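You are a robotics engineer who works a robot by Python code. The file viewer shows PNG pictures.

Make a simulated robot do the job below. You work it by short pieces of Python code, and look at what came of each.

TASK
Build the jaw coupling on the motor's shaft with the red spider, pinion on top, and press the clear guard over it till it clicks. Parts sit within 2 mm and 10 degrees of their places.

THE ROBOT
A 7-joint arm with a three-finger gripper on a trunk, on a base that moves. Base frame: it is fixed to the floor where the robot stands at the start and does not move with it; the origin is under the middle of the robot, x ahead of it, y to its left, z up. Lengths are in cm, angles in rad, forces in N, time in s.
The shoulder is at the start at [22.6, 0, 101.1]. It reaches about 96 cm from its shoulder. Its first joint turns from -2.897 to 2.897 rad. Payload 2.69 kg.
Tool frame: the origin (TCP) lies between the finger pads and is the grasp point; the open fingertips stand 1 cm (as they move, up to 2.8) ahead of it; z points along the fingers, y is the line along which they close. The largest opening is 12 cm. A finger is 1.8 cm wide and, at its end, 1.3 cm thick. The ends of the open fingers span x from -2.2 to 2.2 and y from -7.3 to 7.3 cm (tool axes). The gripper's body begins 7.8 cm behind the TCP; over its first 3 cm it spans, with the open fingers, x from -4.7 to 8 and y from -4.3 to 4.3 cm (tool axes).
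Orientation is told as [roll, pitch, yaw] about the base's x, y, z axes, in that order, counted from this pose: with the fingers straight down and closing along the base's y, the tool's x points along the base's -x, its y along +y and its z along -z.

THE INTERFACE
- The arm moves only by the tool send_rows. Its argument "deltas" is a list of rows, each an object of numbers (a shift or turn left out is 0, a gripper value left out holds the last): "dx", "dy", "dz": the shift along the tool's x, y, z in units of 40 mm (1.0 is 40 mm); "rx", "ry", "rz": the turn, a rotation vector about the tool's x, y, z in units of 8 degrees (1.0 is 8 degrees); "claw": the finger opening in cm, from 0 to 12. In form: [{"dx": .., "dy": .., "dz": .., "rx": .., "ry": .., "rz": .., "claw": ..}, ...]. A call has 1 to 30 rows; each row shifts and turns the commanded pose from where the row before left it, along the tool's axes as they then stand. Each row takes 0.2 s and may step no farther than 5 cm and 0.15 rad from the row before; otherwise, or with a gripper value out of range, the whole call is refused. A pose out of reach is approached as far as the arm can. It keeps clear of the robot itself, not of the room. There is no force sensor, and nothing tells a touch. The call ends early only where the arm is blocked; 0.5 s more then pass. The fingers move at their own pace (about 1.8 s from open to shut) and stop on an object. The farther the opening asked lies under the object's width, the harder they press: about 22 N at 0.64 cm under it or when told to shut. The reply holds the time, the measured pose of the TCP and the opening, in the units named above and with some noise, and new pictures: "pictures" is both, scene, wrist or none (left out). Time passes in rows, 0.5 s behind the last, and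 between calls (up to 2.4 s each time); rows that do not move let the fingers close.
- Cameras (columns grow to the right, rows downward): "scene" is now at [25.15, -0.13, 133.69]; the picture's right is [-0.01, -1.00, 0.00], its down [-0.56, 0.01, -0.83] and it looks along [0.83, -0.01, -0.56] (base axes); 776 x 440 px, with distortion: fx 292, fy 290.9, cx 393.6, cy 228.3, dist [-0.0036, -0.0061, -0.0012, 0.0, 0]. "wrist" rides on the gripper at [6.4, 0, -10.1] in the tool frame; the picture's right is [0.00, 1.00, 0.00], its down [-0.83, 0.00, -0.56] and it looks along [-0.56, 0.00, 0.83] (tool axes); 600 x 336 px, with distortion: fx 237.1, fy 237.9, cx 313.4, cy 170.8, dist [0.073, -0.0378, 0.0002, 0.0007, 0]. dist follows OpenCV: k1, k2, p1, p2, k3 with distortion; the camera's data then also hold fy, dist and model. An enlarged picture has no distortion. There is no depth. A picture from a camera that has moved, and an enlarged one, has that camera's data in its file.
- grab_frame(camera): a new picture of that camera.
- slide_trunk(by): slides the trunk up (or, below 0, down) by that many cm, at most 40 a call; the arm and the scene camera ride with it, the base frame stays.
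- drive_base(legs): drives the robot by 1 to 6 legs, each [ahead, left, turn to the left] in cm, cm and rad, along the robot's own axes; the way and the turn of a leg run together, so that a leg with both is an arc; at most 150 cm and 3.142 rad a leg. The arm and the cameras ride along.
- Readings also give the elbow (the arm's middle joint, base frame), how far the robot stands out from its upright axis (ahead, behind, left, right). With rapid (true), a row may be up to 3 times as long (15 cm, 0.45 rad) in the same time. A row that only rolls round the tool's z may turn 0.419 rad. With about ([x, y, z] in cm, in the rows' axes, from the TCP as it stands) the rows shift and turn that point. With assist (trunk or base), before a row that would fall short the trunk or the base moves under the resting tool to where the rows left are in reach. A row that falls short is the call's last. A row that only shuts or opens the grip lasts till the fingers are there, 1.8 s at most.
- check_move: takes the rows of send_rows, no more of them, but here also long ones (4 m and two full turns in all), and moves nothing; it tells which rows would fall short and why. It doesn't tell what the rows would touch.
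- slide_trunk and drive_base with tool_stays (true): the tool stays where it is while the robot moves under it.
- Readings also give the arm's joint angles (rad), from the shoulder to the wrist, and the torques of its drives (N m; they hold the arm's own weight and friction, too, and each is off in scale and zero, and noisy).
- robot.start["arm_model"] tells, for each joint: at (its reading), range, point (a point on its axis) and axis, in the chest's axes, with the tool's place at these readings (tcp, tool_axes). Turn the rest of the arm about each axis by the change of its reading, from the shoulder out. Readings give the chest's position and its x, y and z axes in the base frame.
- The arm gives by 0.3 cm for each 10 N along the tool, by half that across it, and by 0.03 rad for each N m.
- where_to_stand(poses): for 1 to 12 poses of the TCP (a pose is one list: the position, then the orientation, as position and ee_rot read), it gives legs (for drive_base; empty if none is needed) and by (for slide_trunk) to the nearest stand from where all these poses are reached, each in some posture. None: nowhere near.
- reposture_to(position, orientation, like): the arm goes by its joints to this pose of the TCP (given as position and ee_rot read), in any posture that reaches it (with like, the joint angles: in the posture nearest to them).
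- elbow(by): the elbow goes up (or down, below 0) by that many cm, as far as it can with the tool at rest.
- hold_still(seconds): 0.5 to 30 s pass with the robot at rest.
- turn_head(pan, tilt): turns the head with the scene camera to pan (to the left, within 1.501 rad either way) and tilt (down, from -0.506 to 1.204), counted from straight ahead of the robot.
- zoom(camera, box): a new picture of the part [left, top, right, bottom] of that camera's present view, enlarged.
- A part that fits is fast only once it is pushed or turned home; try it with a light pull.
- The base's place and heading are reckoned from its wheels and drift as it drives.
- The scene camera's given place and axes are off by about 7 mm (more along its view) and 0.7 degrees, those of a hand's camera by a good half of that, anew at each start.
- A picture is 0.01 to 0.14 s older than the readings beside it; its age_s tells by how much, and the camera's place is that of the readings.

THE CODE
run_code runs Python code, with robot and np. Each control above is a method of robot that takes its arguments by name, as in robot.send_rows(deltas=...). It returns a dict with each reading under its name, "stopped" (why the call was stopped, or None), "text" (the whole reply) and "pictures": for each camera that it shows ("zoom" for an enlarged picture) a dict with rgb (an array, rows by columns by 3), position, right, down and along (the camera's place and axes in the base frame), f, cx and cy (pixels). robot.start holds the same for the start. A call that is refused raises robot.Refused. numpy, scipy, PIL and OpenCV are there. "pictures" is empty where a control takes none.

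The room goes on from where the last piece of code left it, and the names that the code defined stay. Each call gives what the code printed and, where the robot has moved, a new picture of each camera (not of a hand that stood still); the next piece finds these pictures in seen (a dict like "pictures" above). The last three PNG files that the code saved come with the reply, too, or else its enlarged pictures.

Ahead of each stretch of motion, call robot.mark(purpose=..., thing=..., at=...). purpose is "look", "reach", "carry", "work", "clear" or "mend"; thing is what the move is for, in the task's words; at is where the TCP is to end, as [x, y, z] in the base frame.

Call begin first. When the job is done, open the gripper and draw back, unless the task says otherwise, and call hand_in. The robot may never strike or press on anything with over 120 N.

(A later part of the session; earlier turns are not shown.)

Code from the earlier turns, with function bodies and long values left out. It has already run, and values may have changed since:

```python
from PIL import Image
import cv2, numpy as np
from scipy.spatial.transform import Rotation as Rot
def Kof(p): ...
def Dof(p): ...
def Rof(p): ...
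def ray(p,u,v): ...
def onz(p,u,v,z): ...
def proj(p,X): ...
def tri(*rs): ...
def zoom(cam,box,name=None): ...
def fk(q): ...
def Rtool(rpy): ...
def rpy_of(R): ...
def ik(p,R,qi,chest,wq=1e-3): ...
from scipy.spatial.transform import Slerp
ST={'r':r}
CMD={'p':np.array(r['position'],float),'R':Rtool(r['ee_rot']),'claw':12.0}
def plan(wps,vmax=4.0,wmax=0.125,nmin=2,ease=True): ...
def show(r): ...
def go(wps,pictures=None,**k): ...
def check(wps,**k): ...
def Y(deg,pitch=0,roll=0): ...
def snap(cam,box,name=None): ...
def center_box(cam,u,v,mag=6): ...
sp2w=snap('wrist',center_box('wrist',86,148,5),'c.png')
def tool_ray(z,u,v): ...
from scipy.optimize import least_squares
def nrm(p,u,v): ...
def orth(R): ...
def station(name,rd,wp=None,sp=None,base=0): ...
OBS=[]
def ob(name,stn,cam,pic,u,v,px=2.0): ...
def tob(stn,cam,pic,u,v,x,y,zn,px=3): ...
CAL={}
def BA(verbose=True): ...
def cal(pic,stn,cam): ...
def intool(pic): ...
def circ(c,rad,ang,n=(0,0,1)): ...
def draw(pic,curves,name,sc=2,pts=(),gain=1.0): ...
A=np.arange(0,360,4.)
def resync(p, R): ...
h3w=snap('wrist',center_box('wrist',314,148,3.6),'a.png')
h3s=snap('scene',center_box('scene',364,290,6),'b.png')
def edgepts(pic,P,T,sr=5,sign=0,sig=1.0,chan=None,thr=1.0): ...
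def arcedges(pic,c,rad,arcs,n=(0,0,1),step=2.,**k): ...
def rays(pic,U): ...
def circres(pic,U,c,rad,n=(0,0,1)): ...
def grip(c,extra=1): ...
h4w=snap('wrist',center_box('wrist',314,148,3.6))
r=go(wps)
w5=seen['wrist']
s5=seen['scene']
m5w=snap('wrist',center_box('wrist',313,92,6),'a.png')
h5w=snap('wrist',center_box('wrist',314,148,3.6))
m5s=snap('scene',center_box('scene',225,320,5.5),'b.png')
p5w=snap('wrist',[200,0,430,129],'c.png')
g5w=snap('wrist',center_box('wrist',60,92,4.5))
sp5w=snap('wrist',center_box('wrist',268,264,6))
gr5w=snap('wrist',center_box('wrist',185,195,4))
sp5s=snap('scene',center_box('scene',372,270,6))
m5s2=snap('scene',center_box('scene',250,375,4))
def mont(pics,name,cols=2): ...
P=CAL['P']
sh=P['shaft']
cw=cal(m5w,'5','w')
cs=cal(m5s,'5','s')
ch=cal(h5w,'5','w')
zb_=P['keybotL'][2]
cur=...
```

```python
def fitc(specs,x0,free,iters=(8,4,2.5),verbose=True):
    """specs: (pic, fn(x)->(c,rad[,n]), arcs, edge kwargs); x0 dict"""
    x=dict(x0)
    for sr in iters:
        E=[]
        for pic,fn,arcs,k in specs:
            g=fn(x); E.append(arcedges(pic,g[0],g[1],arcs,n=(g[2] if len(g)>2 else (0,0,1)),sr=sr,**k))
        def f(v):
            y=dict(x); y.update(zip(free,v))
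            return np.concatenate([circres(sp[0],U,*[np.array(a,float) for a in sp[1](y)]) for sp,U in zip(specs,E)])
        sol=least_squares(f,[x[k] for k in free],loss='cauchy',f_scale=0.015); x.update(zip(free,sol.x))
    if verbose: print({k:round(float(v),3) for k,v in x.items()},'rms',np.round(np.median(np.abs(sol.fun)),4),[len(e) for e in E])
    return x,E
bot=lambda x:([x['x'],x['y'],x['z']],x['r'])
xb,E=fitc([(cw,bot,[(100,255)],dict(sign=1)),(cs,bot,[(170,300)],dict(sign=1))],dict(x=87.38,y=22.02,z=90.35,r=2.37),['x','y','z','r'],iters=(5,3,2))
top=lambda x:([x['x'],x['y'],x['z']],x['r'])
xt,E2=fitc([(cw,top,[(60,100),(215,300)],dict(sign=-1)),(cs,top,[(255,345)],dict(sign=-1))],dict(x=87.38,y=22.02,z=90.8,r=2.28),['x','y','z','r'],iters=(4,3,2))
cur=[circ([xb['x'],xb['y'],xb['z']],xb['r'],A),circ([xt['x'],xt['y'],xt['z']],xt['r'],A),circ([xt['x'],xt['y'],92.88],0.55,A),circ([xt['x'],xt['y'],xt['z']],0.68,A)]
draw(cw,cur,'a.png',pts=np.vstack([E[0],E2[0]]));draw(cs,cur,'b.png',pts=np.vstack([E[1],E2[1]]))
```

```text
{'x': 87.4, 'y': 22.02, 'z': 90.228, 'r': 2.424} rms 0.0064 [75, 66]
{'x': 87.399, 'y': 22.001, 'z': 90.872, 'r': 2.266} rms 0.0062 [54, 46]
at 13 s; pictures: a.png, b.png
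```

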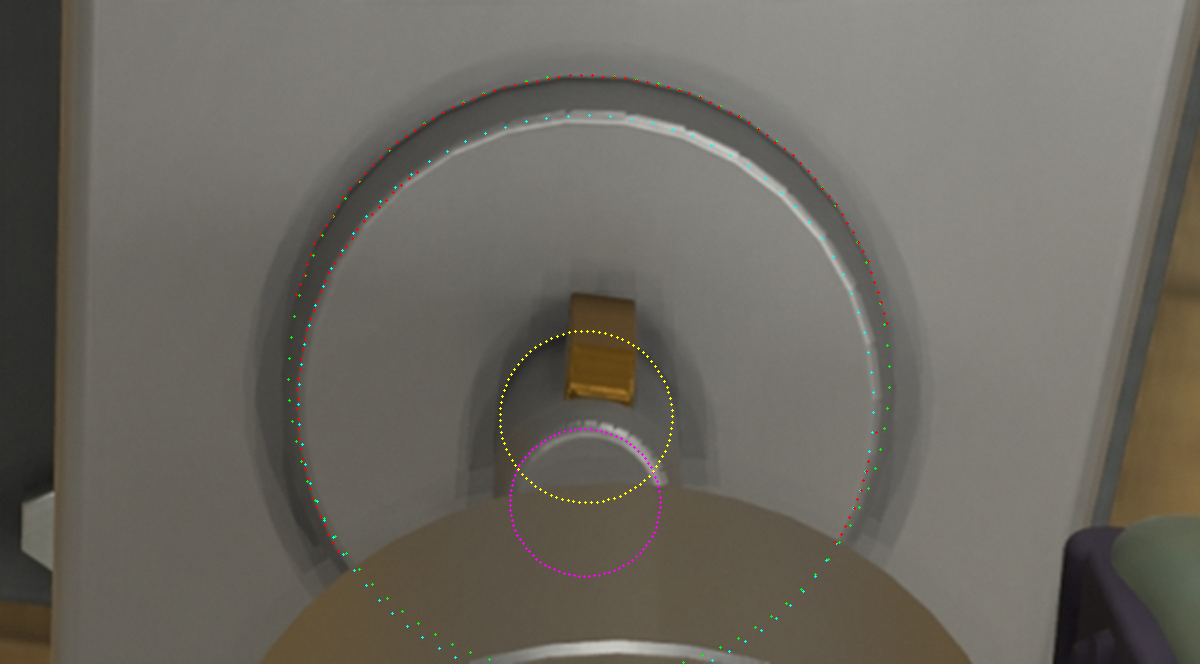

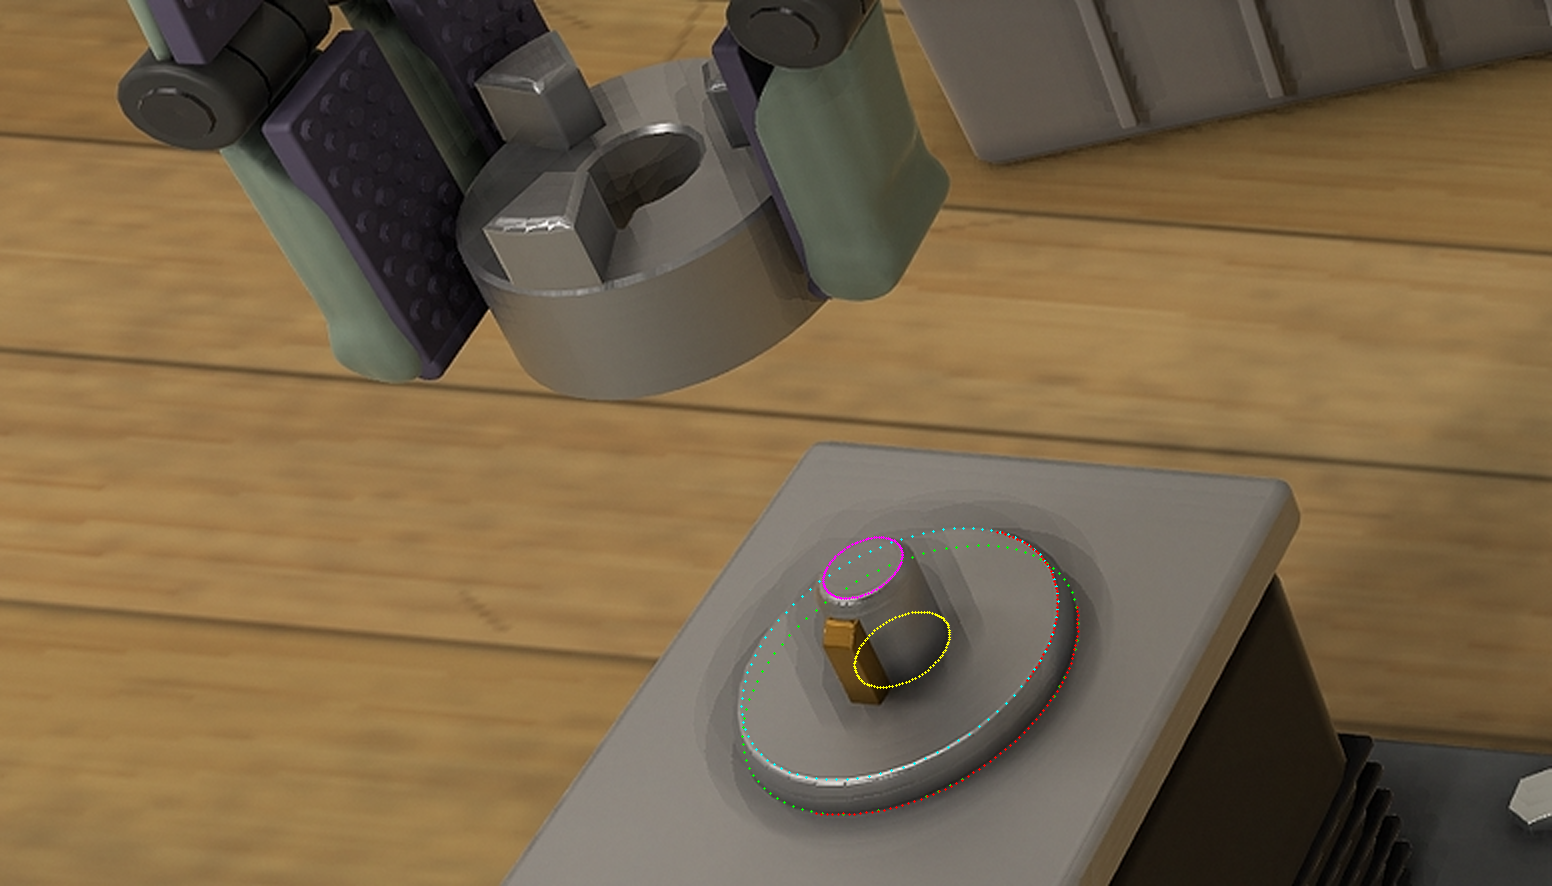

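```python
cw4=cal(h4w,'5','w')   # same hand pose, picture with the hub on the bench (better contrast)
hb=lambda x:([x['x'],x['y'],x['z']],x['r'])
gb=dict(chan=(1,0,-1))
xh,E=fitc([(ch,hb,[(135,225)],dict(**gb)),(cs,hb,[(175,280)],dict(sign=1,**gb))],dict(x=87.25,y=22.2,z=99.4,r=2.18),['x','y','z','r'],iters=(6,3,2))
xf,E2=fitc([(cw4,hb,[(-18,18),(60,95),(110,150),(210,250),(265,300)],dict(sign=-1))],dict(x=87.27,y=22.19,z=101.6,r=2.10),['x','y','z'],iters=(5,3,2))
xg,E3=fitc([(cw4,hb,[(-110,110)],dict(sign=1))],dict(x=87.27,y=22.19,z=xf['z'],r=.8),['x','y','r'],iters=(5,3,2))
cur=[circ([xh['x'],xh['y'],xh['z']],xh['r'],A),circ([xf['x'],xf['y'],xf['z']],xf['r'],A),circ([xg['x'],xg['y'],xg['z']],xg['r'],A)]
draw(ch,cur,'a.png',pts=E[0]);draw(cs,cur,'b.png',pts=E[1]);draw(cw4,cur,'c.png',pts=np.vstack([E2[0],E3[0]]))
print(CAL['C']['5','t'][0],rpy_of(CAL['C']['5','t'][1]))
# jaw corners in the tool frame
it=intool(h4w)
for uv in [(518/2,203/2),(690/2,203/2),(326/2,524/2),(408/2,629/2),(881/2,527/2),(797/2,630/2)]: print(onz(it,*uv,0.12))
```

```text
{'x': 87.118, 'y': 22.183, 'z': 99.699, 'r': 2.171} rms 0.0032 [46, 43]
{'x': 87.053, 'y': 22.178, 'z': 102.008, 'r': 2.1} rms 0.0018 [67]
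{'x': 87.051, 'y': 22.177, 'z': 102.008, 'r': 0.807} rms 0.0028 [111]
[ 87.093  22.144 103.185] [ 0.002 -0.003  0.006]
[ 2.077 -0.541  0.12 ]
[2.085 0.598 0.12 ]
[-0.522 -2.024  0.12 ]
[-1.515 -1.466  0.12 ]
[-0.519  2.125  0.12 ]
[-1.503  1.568  0.12 ]
at 13 s; pictures: a.png, b.png, c.png
```

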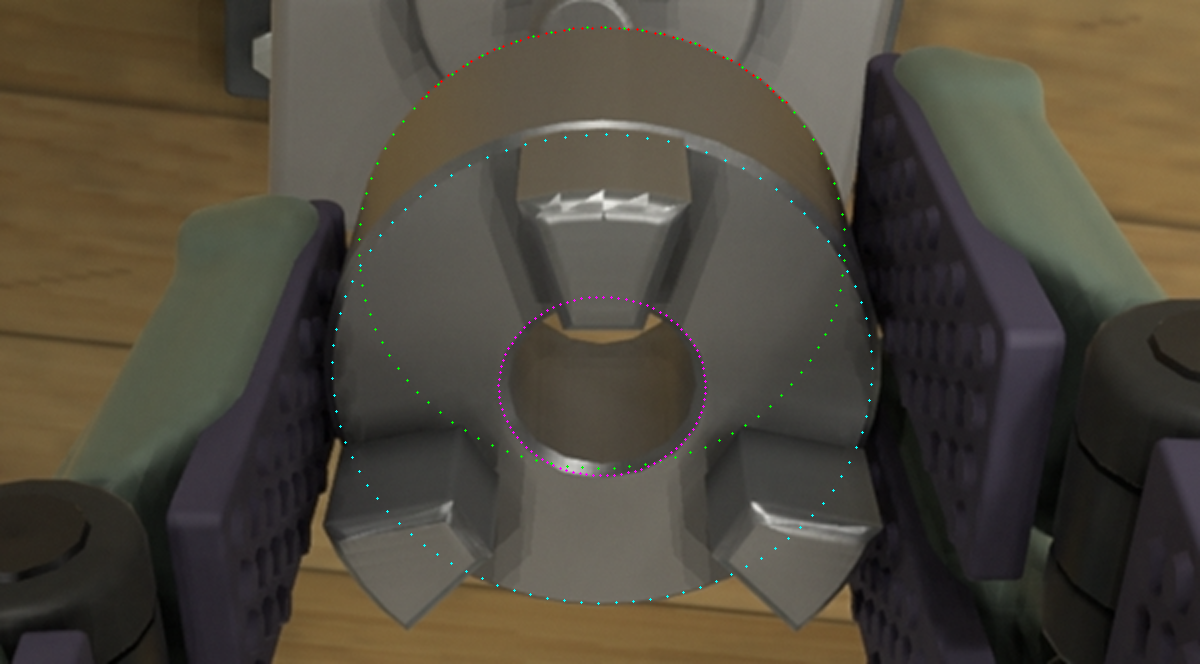

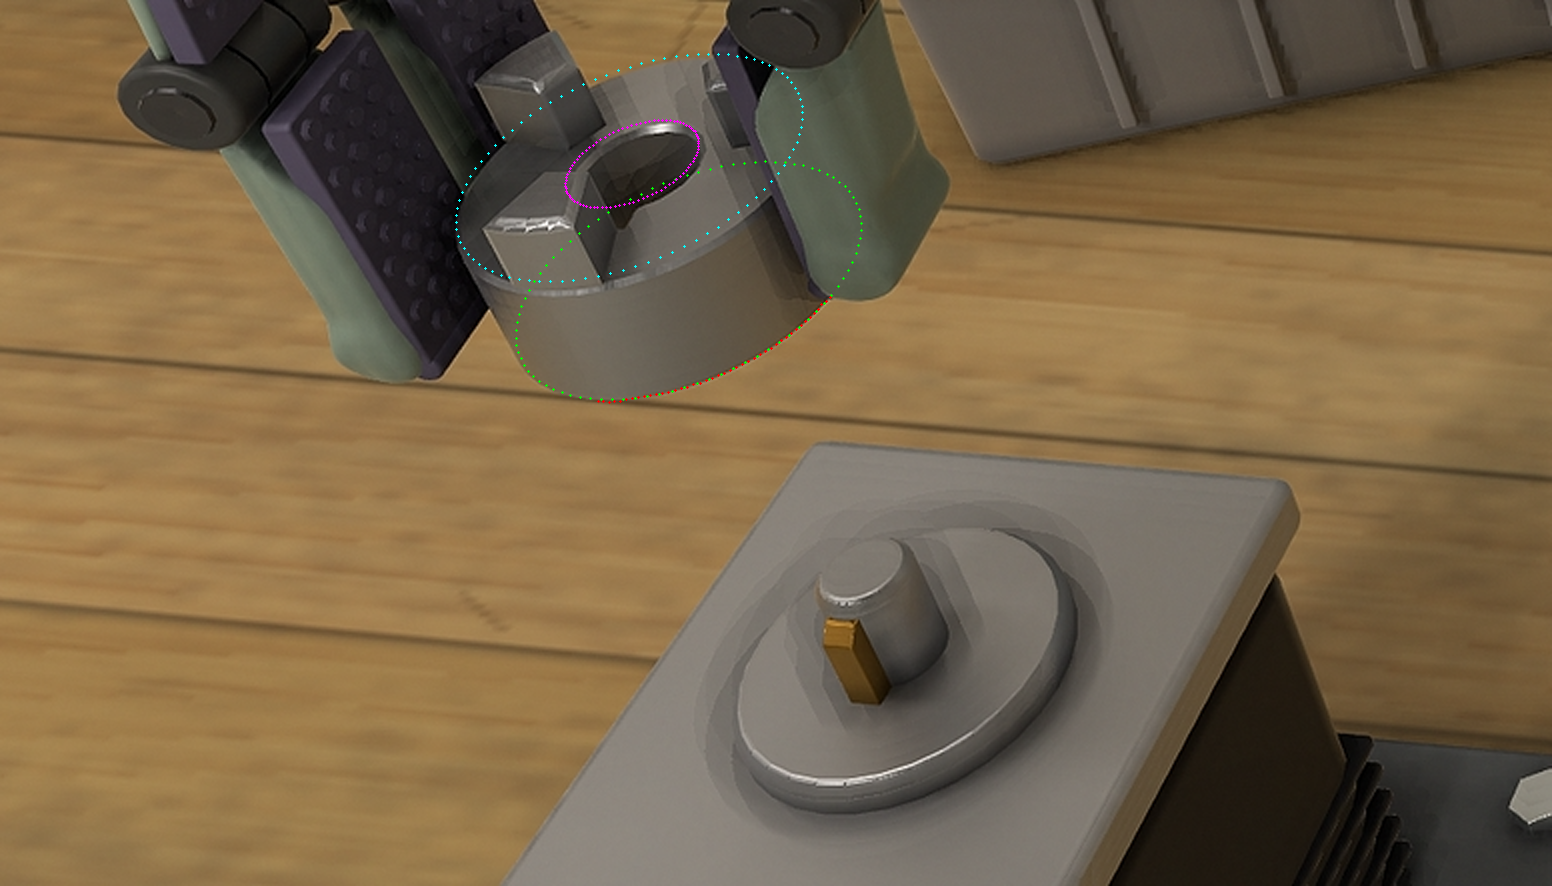

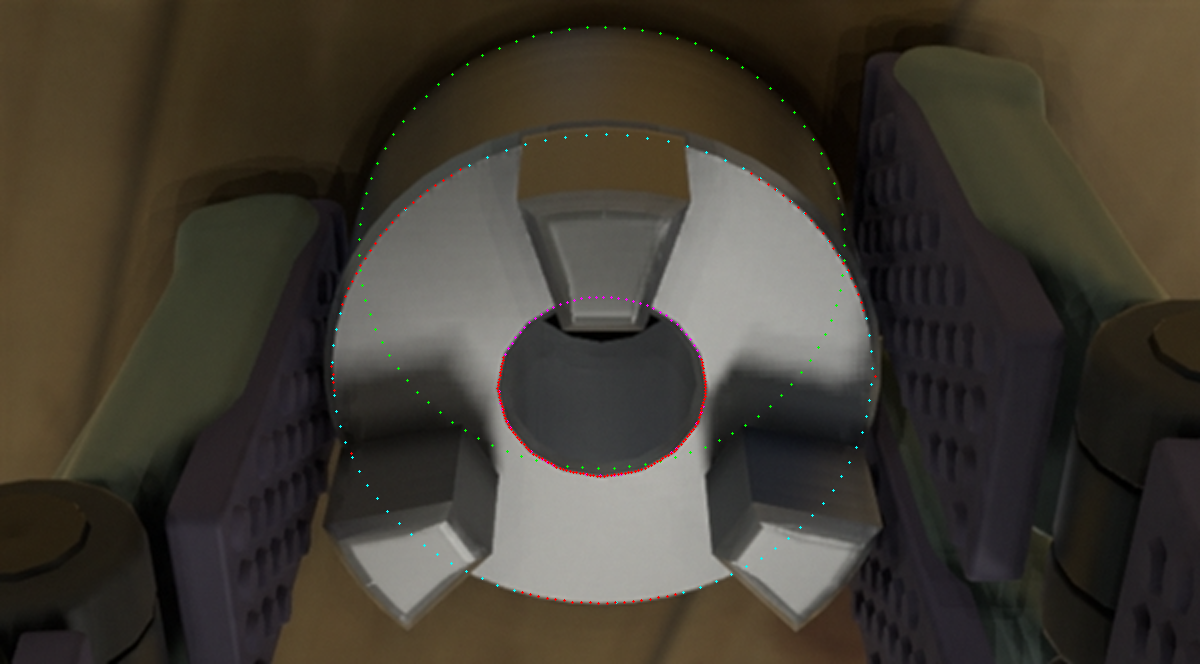

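```python
OBS[:]=[o for o in OBS if o[0] not in('bore5',)]
AXIS=np.array([87.40,22.02])
resync(*CAL['C']['5','t'])
hub_t=np.array([0.0,0.035,3.5])
def tcp_for(Pw,R,off): return np.array(Pw,float)-R@off
R=Y(-7)
wps=[(tcp_for([*AXIS,93.4],R,hub_t),R,None)]
check(wps)
r=go(wps,vmax=2.0)
w6=seen['wrist'] 
```

```text
4 every row is in reach
t 14.3 pos [87.6, 21.9, 96.82] rot [0.002, 0.003, -0.127] open 4.33 stopped None
  cmd [87.396 21.985 96.9  ] [ 0.     0.    -0.122] q [-1.676, 1.826, 1.223, 1.941, 1.201, 1.792, 2.918] elbow [53.85, 30.81, 111.1] chest [43.96, -4.02, 101.11]
  tau [-0.39, 13.59, -8.23, -3.25, 0.02, 0.04, 0.0]
at 14 s; pictures: scene, wrist
```

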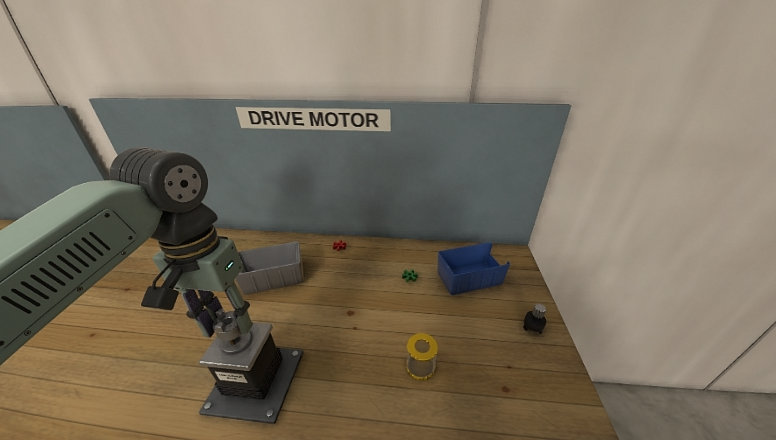

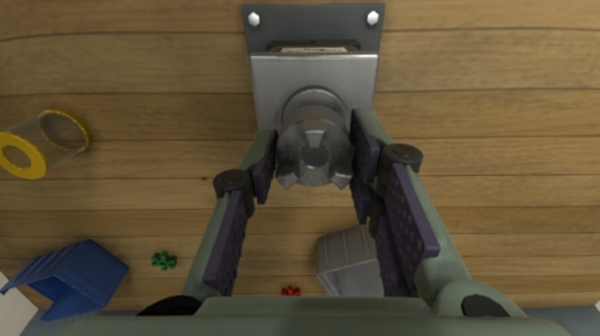

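```python
w6=seen['wrist'];s6=seen['scene'];station('6',r,w6,s6,base='B')
m6w=snap('wrist',center_box('wrist',313,112,4.5))
m6s=snap('scene',center_box('scene',232,328,6))
BA(False)
cw=cal(m6w,'6','w');cs=cal(m6s,'6','s'); tp,tR=CAL['C']['6','t']; hc=tp+tR@hub_t; print(tp,rpy_of(tR),hc)
cur=[circ([*AXIS,90.228],2.424,A),circ([*AXIS,90.87],2.266,A),circ(hc,2.18,A)]
draw(cw,cur,'a.png');draw(cs,cur,'b.png')
```

```text
[87.527 21.884 96.786] [ 0.003  0.003 -0.127] [87.522 21.929 93.286]
at 14 s; pictures: a.png, b.png
```

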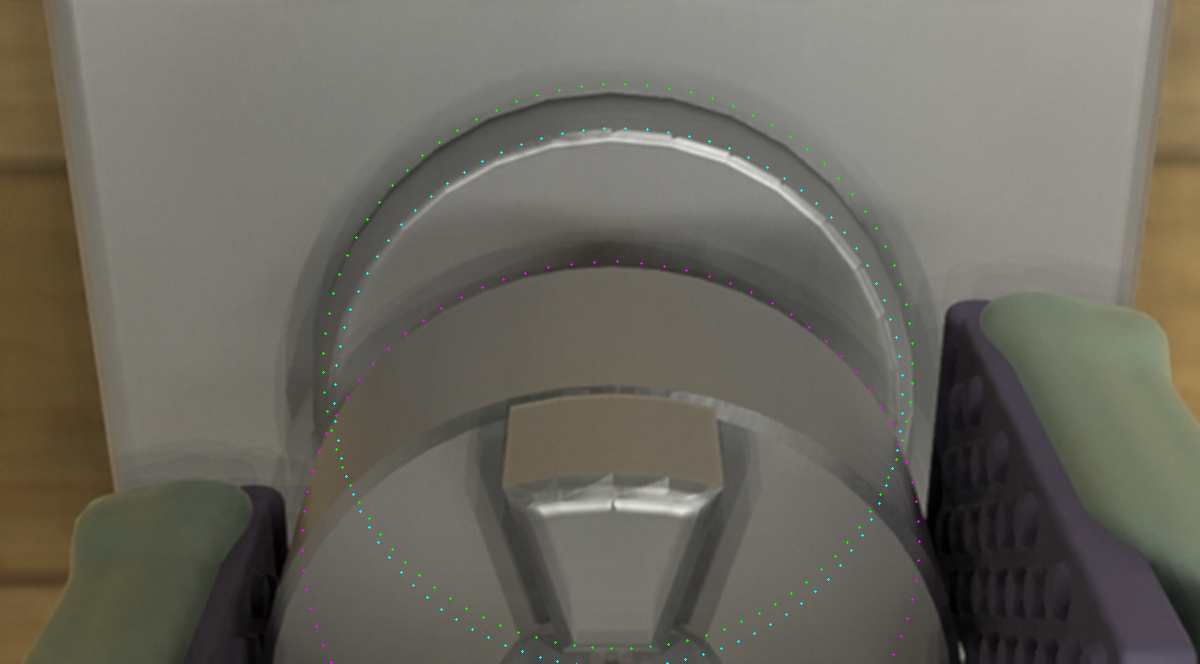

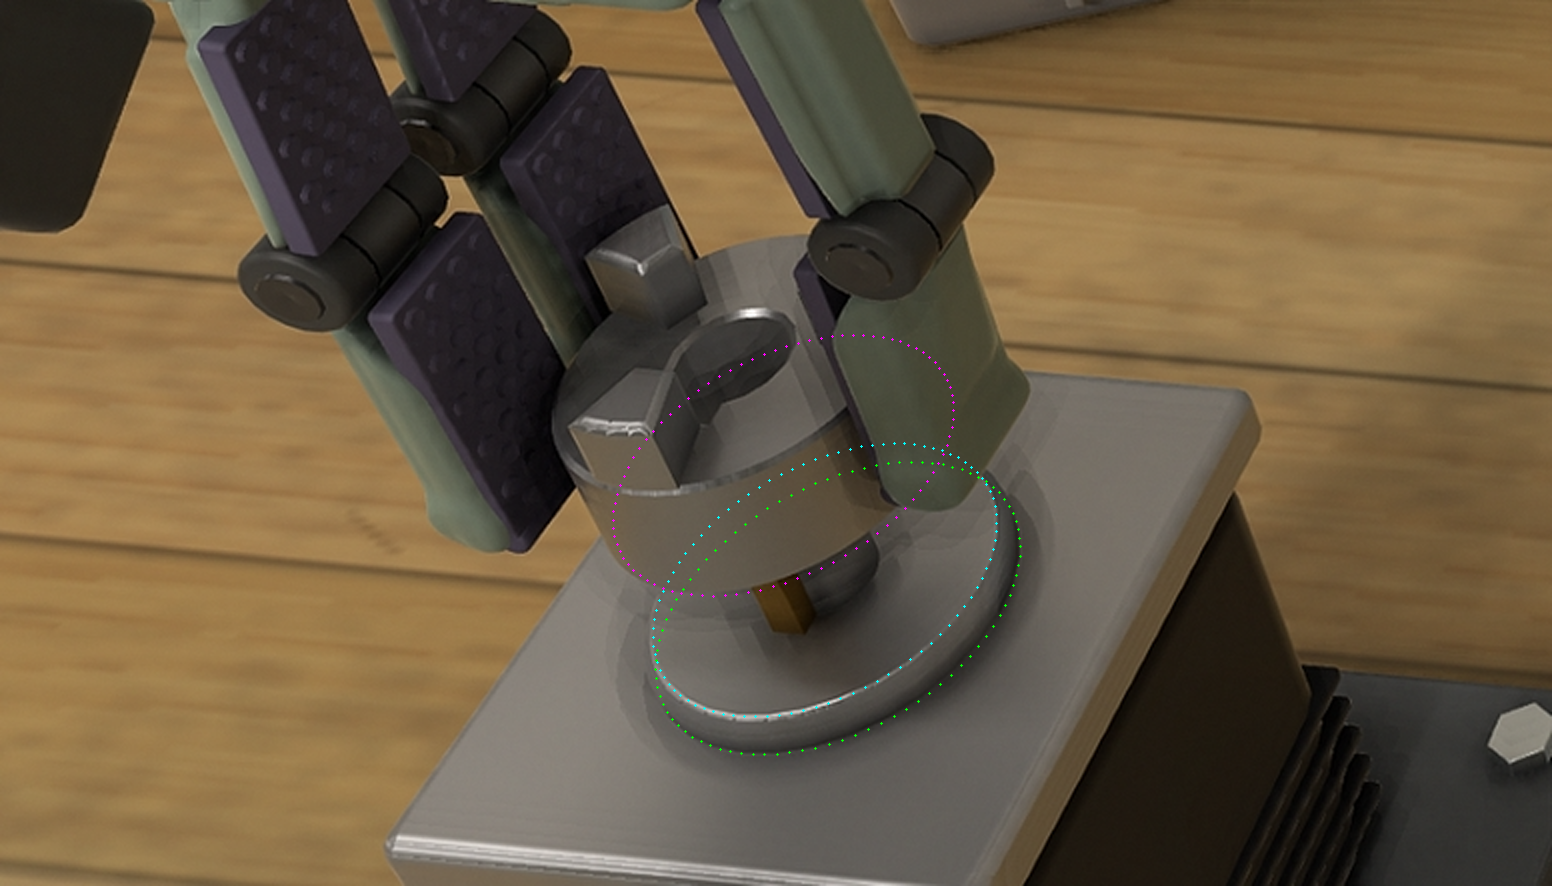

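```python
xb6,E=fitc([(cw,bot,[(105,240)],dict(sign=1))],dict(x=87.45,y=22.0,z=90.228,r=2.424),['x','y'],iters=(5,3,2))
xb6s,E=fitc([(cs,bot,[(170,300)],dict(sign=1))],dict(x=87.4,y=22.02,z=90.228,r=2.424),['x','y'],iters=(5,3,2))
xh6,E=fitc([(cw,hb,[(135,215)],dict(**gb)),(cs,hb,[(175,205),(245,280)],dict(**gb))],dict(x=87.5,y=21.95,z=93.3,r=2.171),['x','y','z'],iters=(5,3,2))
xh6w,E=fitc([(cw,hb,[(125,225)],dict(**gb))],dict(x=87.5,y=21.95,z=hc[2],r=2.171),['x','y'],iters=(5,3,2))
```

```text
{'x': 87.457, 'y': 21.961, 'z': 90.228, 'r': 2.424} rms 0.0035 [61]
{'x': 87.415, 'y': 22.03, 'z': 90.228, 'r': 2.424} rms 0.0048 [63]
{'x': 87.516, 'y': 21.929, 'z': 93.377, 'r': 2.171} rms 0.0054 [32, 16]
{'x': 87.544, 'y': 21.92, 'z': 93.286, 'r': 2.171} rms 0.0053 [43]
at 14 s; pictures: none, as the robot has not moved
```

```python
resync(tp,tR)
p1=tp+[-0.08,0.06,0]
R=Y(-7)
r=go([([p1[0],p1[1],96.5],R,None),([p1[0],p1[1],95.6],R,None)],vmax=0.4,ease=False)
if r['position'][2]<95.78 and not r['stopped']:
    r=go([([p1[0],p1[1],94.2],R,None)],vmax=0.4,ease=False)
m7s=snap('scene',center_box('scene',232,328,6),'b.png')
m7w=snap('wrist',center_box('wrist',313,140,3.2),'a.png')
```

```text
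t 15.5 pos [87.37, 22.0, 95.8] rot [-0.003, 0.002, -0.121] open 4.33 stopped None
  cmd [87.447 21.944 95.6  ] [ 0.     0.    -0.122] q [-1.681, 1.808, 1.241, 1.955, 1.216, 1.778, 2.911] elbow [53.43, 30.75, 110.75] chest [43.96, -4.02, 101.11]
  tau [-1.25, 13.63, -8.18, -2.87, 0.12, -0.11, -0.07]
at 15 s; pictures: scene, wrist, b.png, a.png
```

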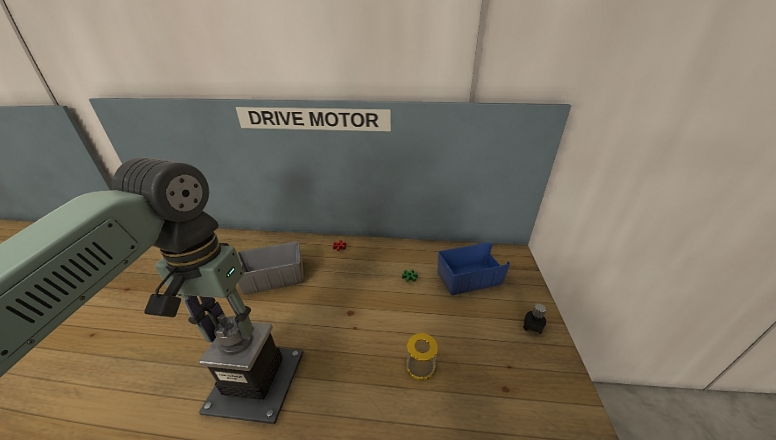

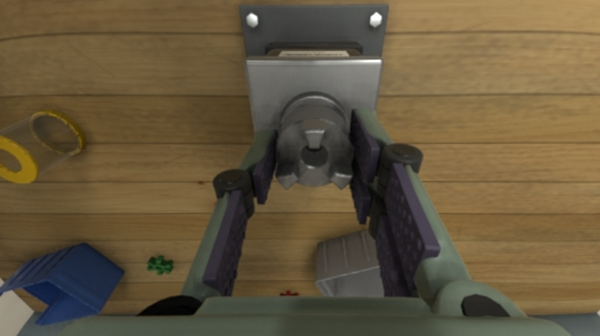

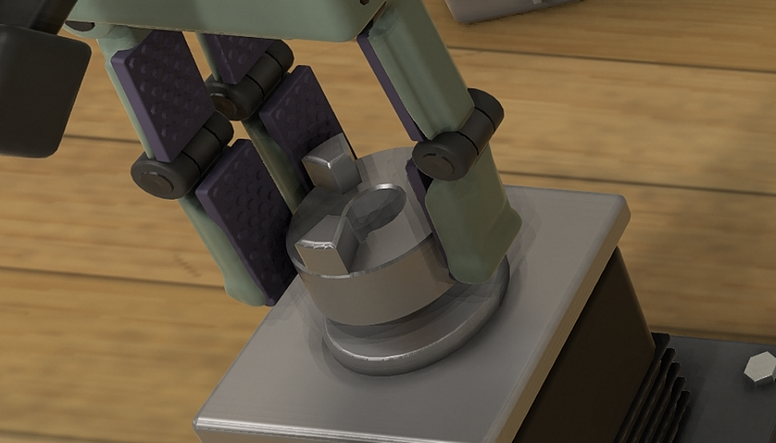

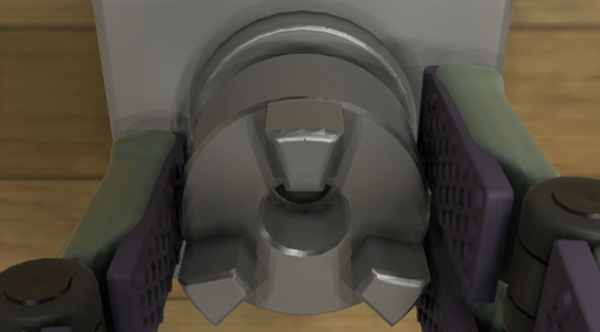

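```python
r=go([([p1[0],p1[1],93.9],R,None)],vmax=0.4,ease=False)
m7s=snap('scene',center_box('scene',232,328,6),'b.png')
m7w=snap('wrist',center_box('wrist',313,140,3.2),'a.png')
```

```text
t 16.6 pos [87.38, 21.89, 94.3] rot [-0.001, 0.001, -0.121] open 4.33 stopped None
  cmd [87.447 21.944 93.9  ] [ 0.     0.    -0.122] q [-1.684, 1.789, 1.262, 1.974, 1.241, 1.761, 2.908] elbow [53.51, 30.99, 109.93] chest [43.91, -4.05, 101.14]
  tau [-0.35, 11.17, -4.54, -1.15, 0.13, -0.21, -0.04]
at 17 s; pictures: scene, wrist, b.png, a.png
```

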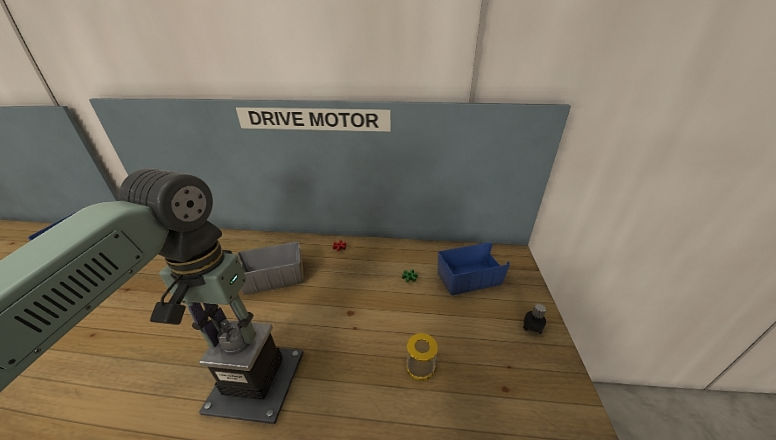

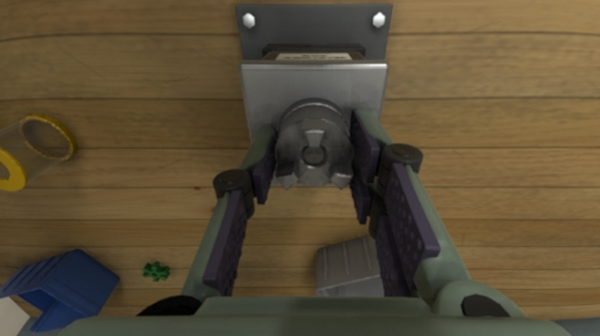

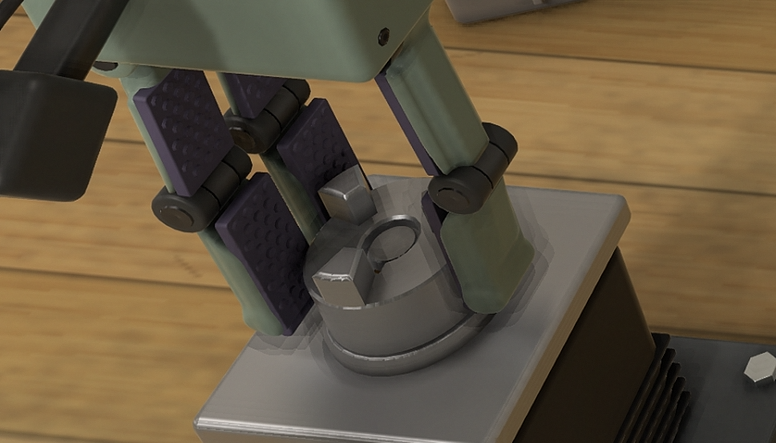

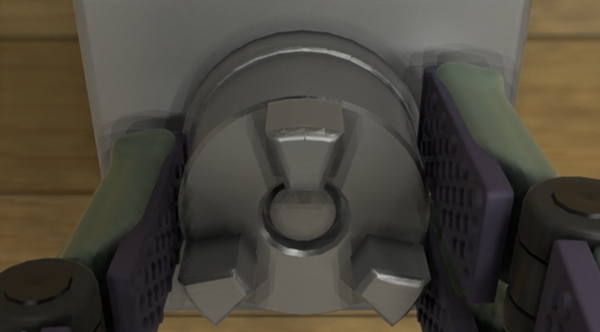

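```python
c5=cal(sp5w,'5','w'); c5s=cal(sp5s,'5','s'); c2=cal(sp2w,'2','w'); cS=cal(s5,'5','s')
print('board foot',onz(c5,130,241,77.8),onz(c5,590,272,77.8),onz(c5s,400,20,77.8),onz(c5s,770,42,77.8))
b0=onz(c5,130,241,77.8);b1=onz(c5,590,272,77.8)
nb=np.array([np.cos(-0.112),np.sin(-0.112),0]); print('dist',(b0-CAL['P']['spider'])@nb,(b1-CAL['P']['spider'])@nb)
def onplane(p,u,v,P0,n):
    o,d=ray(p,u,v); return o+d*((P0-o)@n)/(d@n)
print('board top',onplane(cS,340,100,b0,nb),onplane(cS,569,105,b0,nb),onplane(cS,528,244,b0,nb))
def spider_pts(c,yaw,R=2.1,r0=1.0,h=14,h0=None,N=6):
    out=[];h0=h if h0 is None else h0
    for k in range(N):
        a=yaw+360/N*k
        p=lambda r,t:np.array(c)+[r*np.cos(np.radians(t)),r*np.sin(np.radians(t)),0]
        out+=list(np.linspace(p(r0,a-h0),p(R,a-h),10))+[p(R,t) for t in np.linspace(a-h,a+h,8)]+list(np.linspace(p(R,a+h),p(r0,a+h0),10))
    return np.array(out)
sp=CAL['P']['spider']
cur=[spider_pts(sp,-2),circ(sp,.5,A),spider_pts(sp-[0,0,1.2],-2)]
draw(c2,cur,'a.png',gain=1.6);draw(c5,cur,'b.png',gain=1.4)
print('grey bin',[onz(cal(w5,'5','w'),*uv,z) for uv,z in [((299,211),77.8),((296,240),84),((310,272),84)]])
```

```text
board foot [136.618   4.167  77.8  ] [138.692  23.661  77.8  ] [136.449   1.308  77.8  ] [133.996 -19.204  77.8  ]
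dist 6.771266778709951 6.654244239678553
board top [137.085   8.326 120.237] [130.793 -47.623 119.902] [130.742 -48.072  78.218]
grey bin [array([114.172,  19.596,  77.8  ]), array([115.494,  19.328,  84.   ]), array([125.168,  21.96 ,  84.   ])]
at 17 s; pictures: a.png, b.png
```

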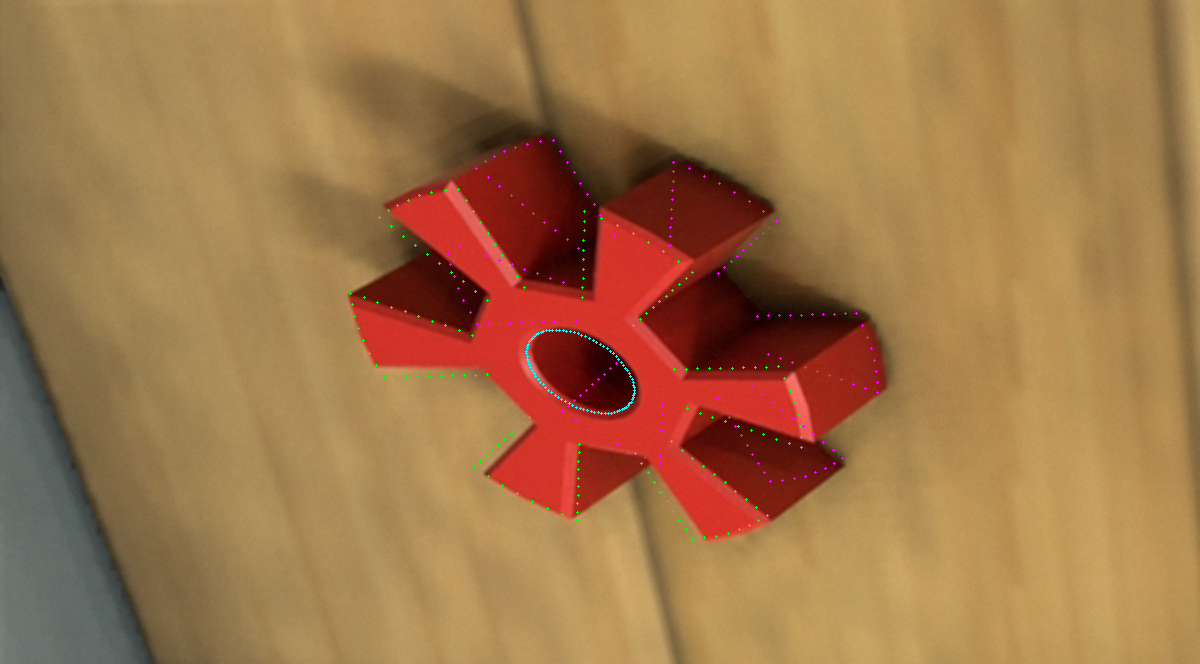

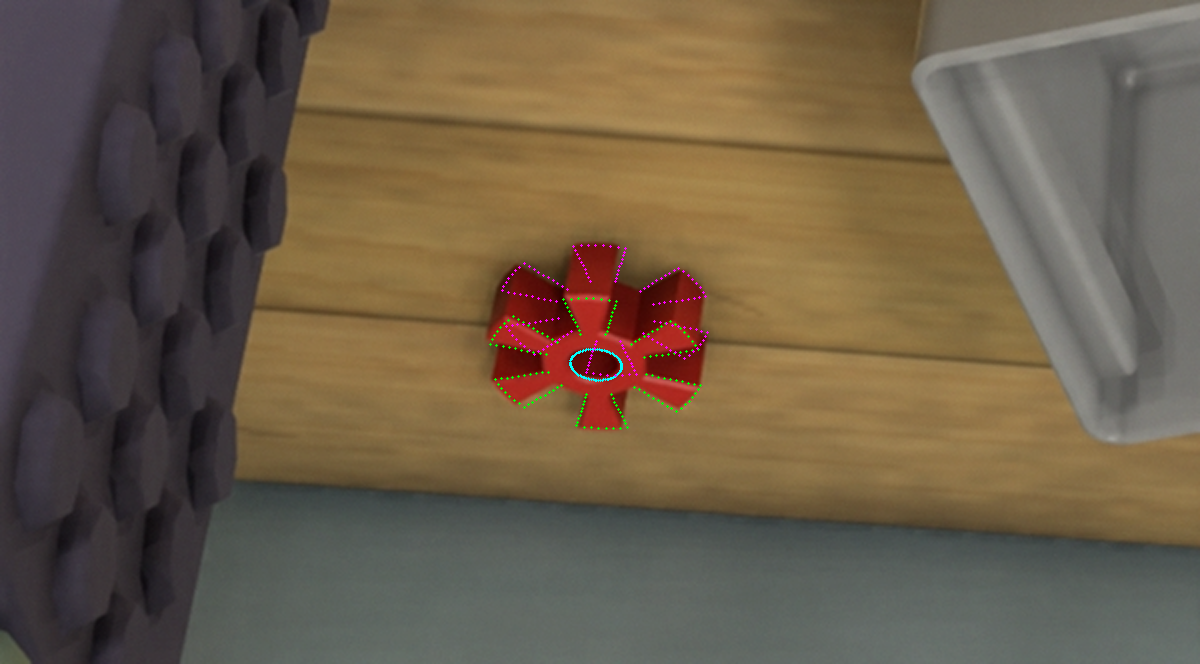

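```python
robot.mark(purpose='clear',thing='silver coupling hub',at=[87.45,21.95,101])
rows=[dict(dz=-0.3/4,claw=5.8),dict(dz=0.0),dict(dz=0.0)]
CMD['p']=CMD['p']+[0,0,0.3];CMD['claw']=5.8
rows2,end=plan([([p1[0],p1[1],101.5],Y(-7),None)],vmax=2.5)
r=robot.send_rows(deltas=rows+rows2); CMD['p'],CMD['R'],CMD['claw']=end; ST['r']=r; show(r)
w8=robot.grab_frame(camera='wrist')['pictures']['wrist'];s8=robot.grab_frame(camera='scene')['pictures']['scene'];station('8',r,w8,s8,base='B')
m8w=snap('wrist',center_box('wrist',313,112,4.5),'a.png')
m8s=snap('scene',center_box('scene',232,328,6),'b.png')
p8w=snap('wrist',[200,0,430,129])
```

```text
t 18.8 pos [87.33, 21.89, 101.4] rot [-0.001, 0.001, -0.123] open 5.75 stopped None
  cmd [ 87.447  21.944 101.5  ] [ 0.     0.    -0.122] q [-1.665, 1.888, 1.154, 1.861, 1.127, 1.854, 2.936] elbow [54.14, 30.01, 113.41] chest [43.96, -3.96, 100.95]
  tau [-0.97, 13.55, -7.57, -3.38, 0.02, 0.02, -0.01]
at 19 s; pictures: scene, wrist, a.png, b.png
```

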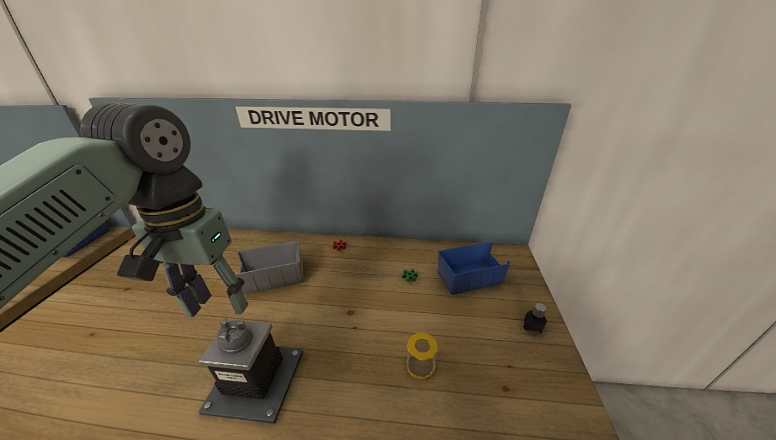

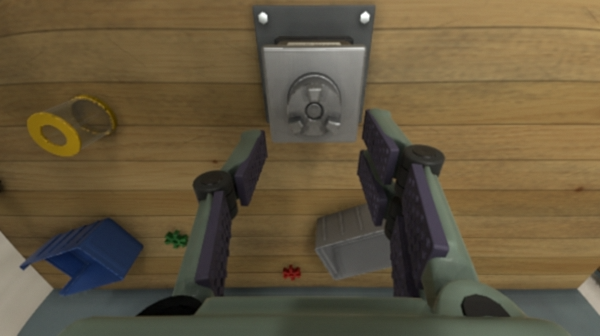

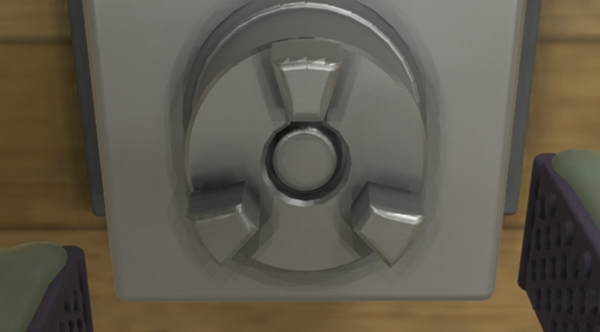

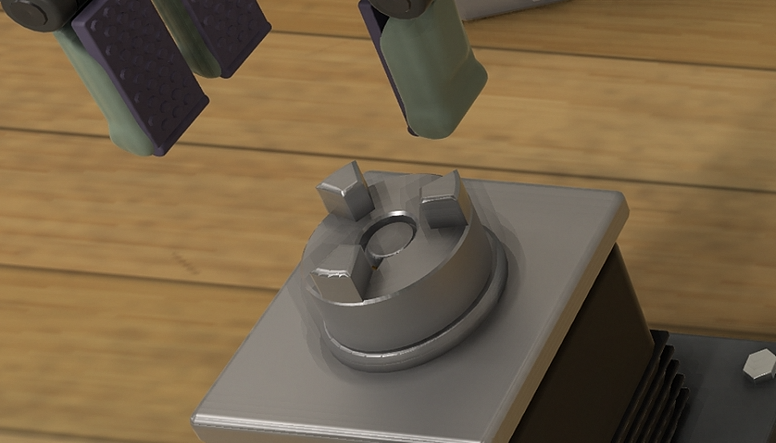

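```python
robot.mark(purpose='reach',thing='red spider',at=[130.7,12.0,81.2])
r=robot.drive_base(legs=[[9.5,4,0]]); ST['r']=r; print(r['text'])
resync(r['position'],Rtool(r['ee_rot']))
check([([118,15,97],Y(-4),None),([130.2,12.0,88],Y(-3),None),([130.7,12.0,81.2],Y(-3),None)])
```

```text
clock: 20.2
position: [96.88, 25.91, 101.55]
ee_rot: [-0.001, 0.001, -0.123]
opening: 5.75
joint angles: [-1.665, 1.888, 1.154, 1.861, 1.129, 1.854, 2.936]
joint torques: [-0.71, 13.45, -7.63, -3.51, -0.02, -0.1, -0.02]
elbow: [63.52, 34.28, 113.3]
trunk travel left (down, up): [-58.6, 2.7]
robot x, y, heading: [41.06, 0.01, -0.004]
stands out: [60.9, 30.6, 41.0, 30.6]
chest position: [53.52, -0.05, 100.89]
chest axes: [[1.0, 0.0, -0.0003], [0.0, 1.0, -0.0001], [0.0003, 0.0001, 1.0]]
head pan, tilt: [-0.014, 0.59]
14 every row is in reach
at 20 s; pictures: scene, wrist
```

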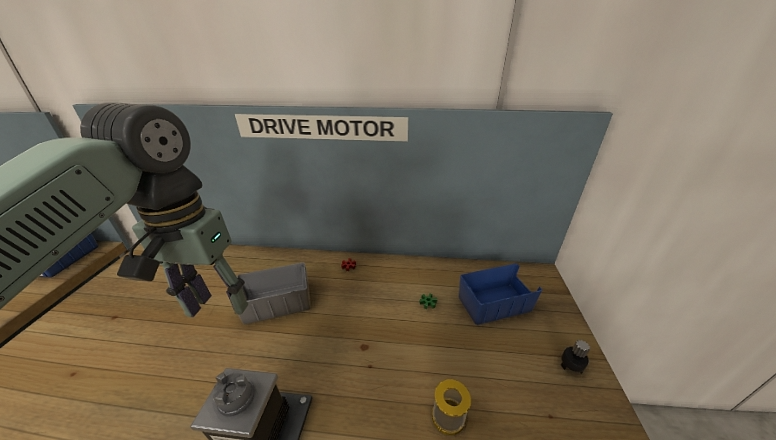

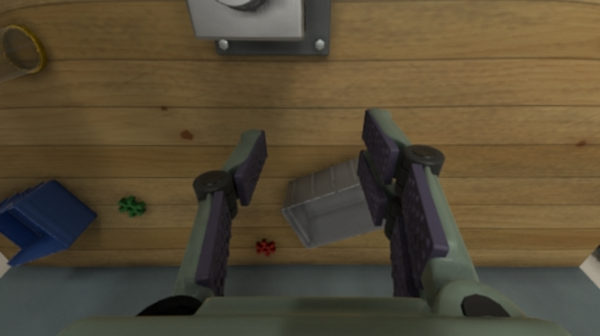

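```python
w9=seen['wrist'];s9=seen['scene'];station('9',r,w9,s9,base='C')
a9=snap('scene',center_box('scene',385,305,5)); b9=snap('scene',center_box('scene',250,400,5.5)); g9=snap('scene',center_box('scene',452,404,6)); pn9=snap('scene',center_box('scene',575,357,6))
wa9=snap('wrist',[110,115,310,270]); wb9=snap('wrist',[180,0,360,100]); sp9w=snap('wrist',center_box('wrist',266,247,6))
mont([a9,b9,g9,pn9],'a.png'); mont([wa9,wb9,sp9w],'b.png')
def jac(q):
    t,R,_=fk(q);J=np.zeros((6,7))
    for i in range(7):
        dq=q.copy();dq[i]+=1e-5;t2,R2,_=fk(dq);J[:3,i]=(t2-t)/1e-5;J[3:,i]=Rot.from_matrix(R2@R.T).as_rotvec()/1e-5
    return J
def simik(q,path,ch):
    q=np.array(q,float);out=[]
    t0,Rr,_=fk(q);p0=t0+ch
    for p,R in path:
        sl=Slerp([0,1],Rot.from_matrix([Rr,R]))
        for u in np.linspace(0,1,21)[1:]:
            for it in range(2):
                t,Rq,pts=fk(q);e=np.r_[p0+(np.array(p)-p0)*u-(t+ch),Rot.from_matrix(sl(u).as_matrix()@Rq.T).as_rotvec()]
                q=q+np.linalg.pinv(jac(q))@e
        p0,Rr=np.array(p,float),R; out.append((q.copy(),fk(q)[2][3]+ch))
    return out
for o in simik([-0.948,1.684,1.581,1.658,1.463,1.552,0.651],[([107.0,2.7,87],Y(98)),([99,10.5,99],Y(55)),([87.4,22.0,103],Y(0))],np.array([43.95,-4.03,101.1])): print(o)
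print()
ch=np.array(r['chest position'])
for o in simik(r['joint angles'],[([118,15,97],Y(-4)),([130.2,12,88],Y(-3)),([130.7,12,81.2],Y(-3))],ch): print(o)
```

```text
776 443
600 332
(array([-0.96 ,  1.751,  1.499,  1.639,  1.386,  1.629,  0.74 ]), array([ 77.136,  22.917, 107.797]))
(array([-1.219,  1.825,  1.225,  1.735,  1.251,  1.857,  1.575]), array([ 68.969,  27.256, 111.31 ]))
(array([-1.535,  1.692,  0.977,  1.833,  1.264,  2.1  ,  2.723]), array([ 58.133,  31.341, 107.424]))

(array([-1.008,  1.909,  1.448,  1.39 ,  1.256,  1.745,  2.781]), array([ 84.545,  26.679, 113.225]))
(array([-0.606,  1.762,  1.617,  0.843,  1.397,  1.664,  2.953]), array([ 94.612,  17.188, 107.58 ]))
(array([-0.608,  1.672,  1.657,  0.863,  1.438,  1.572,  2.943]), array([ 94.95 ,  17.545, 104.234]))
at 20 s; pictures: a.png, b.png
```

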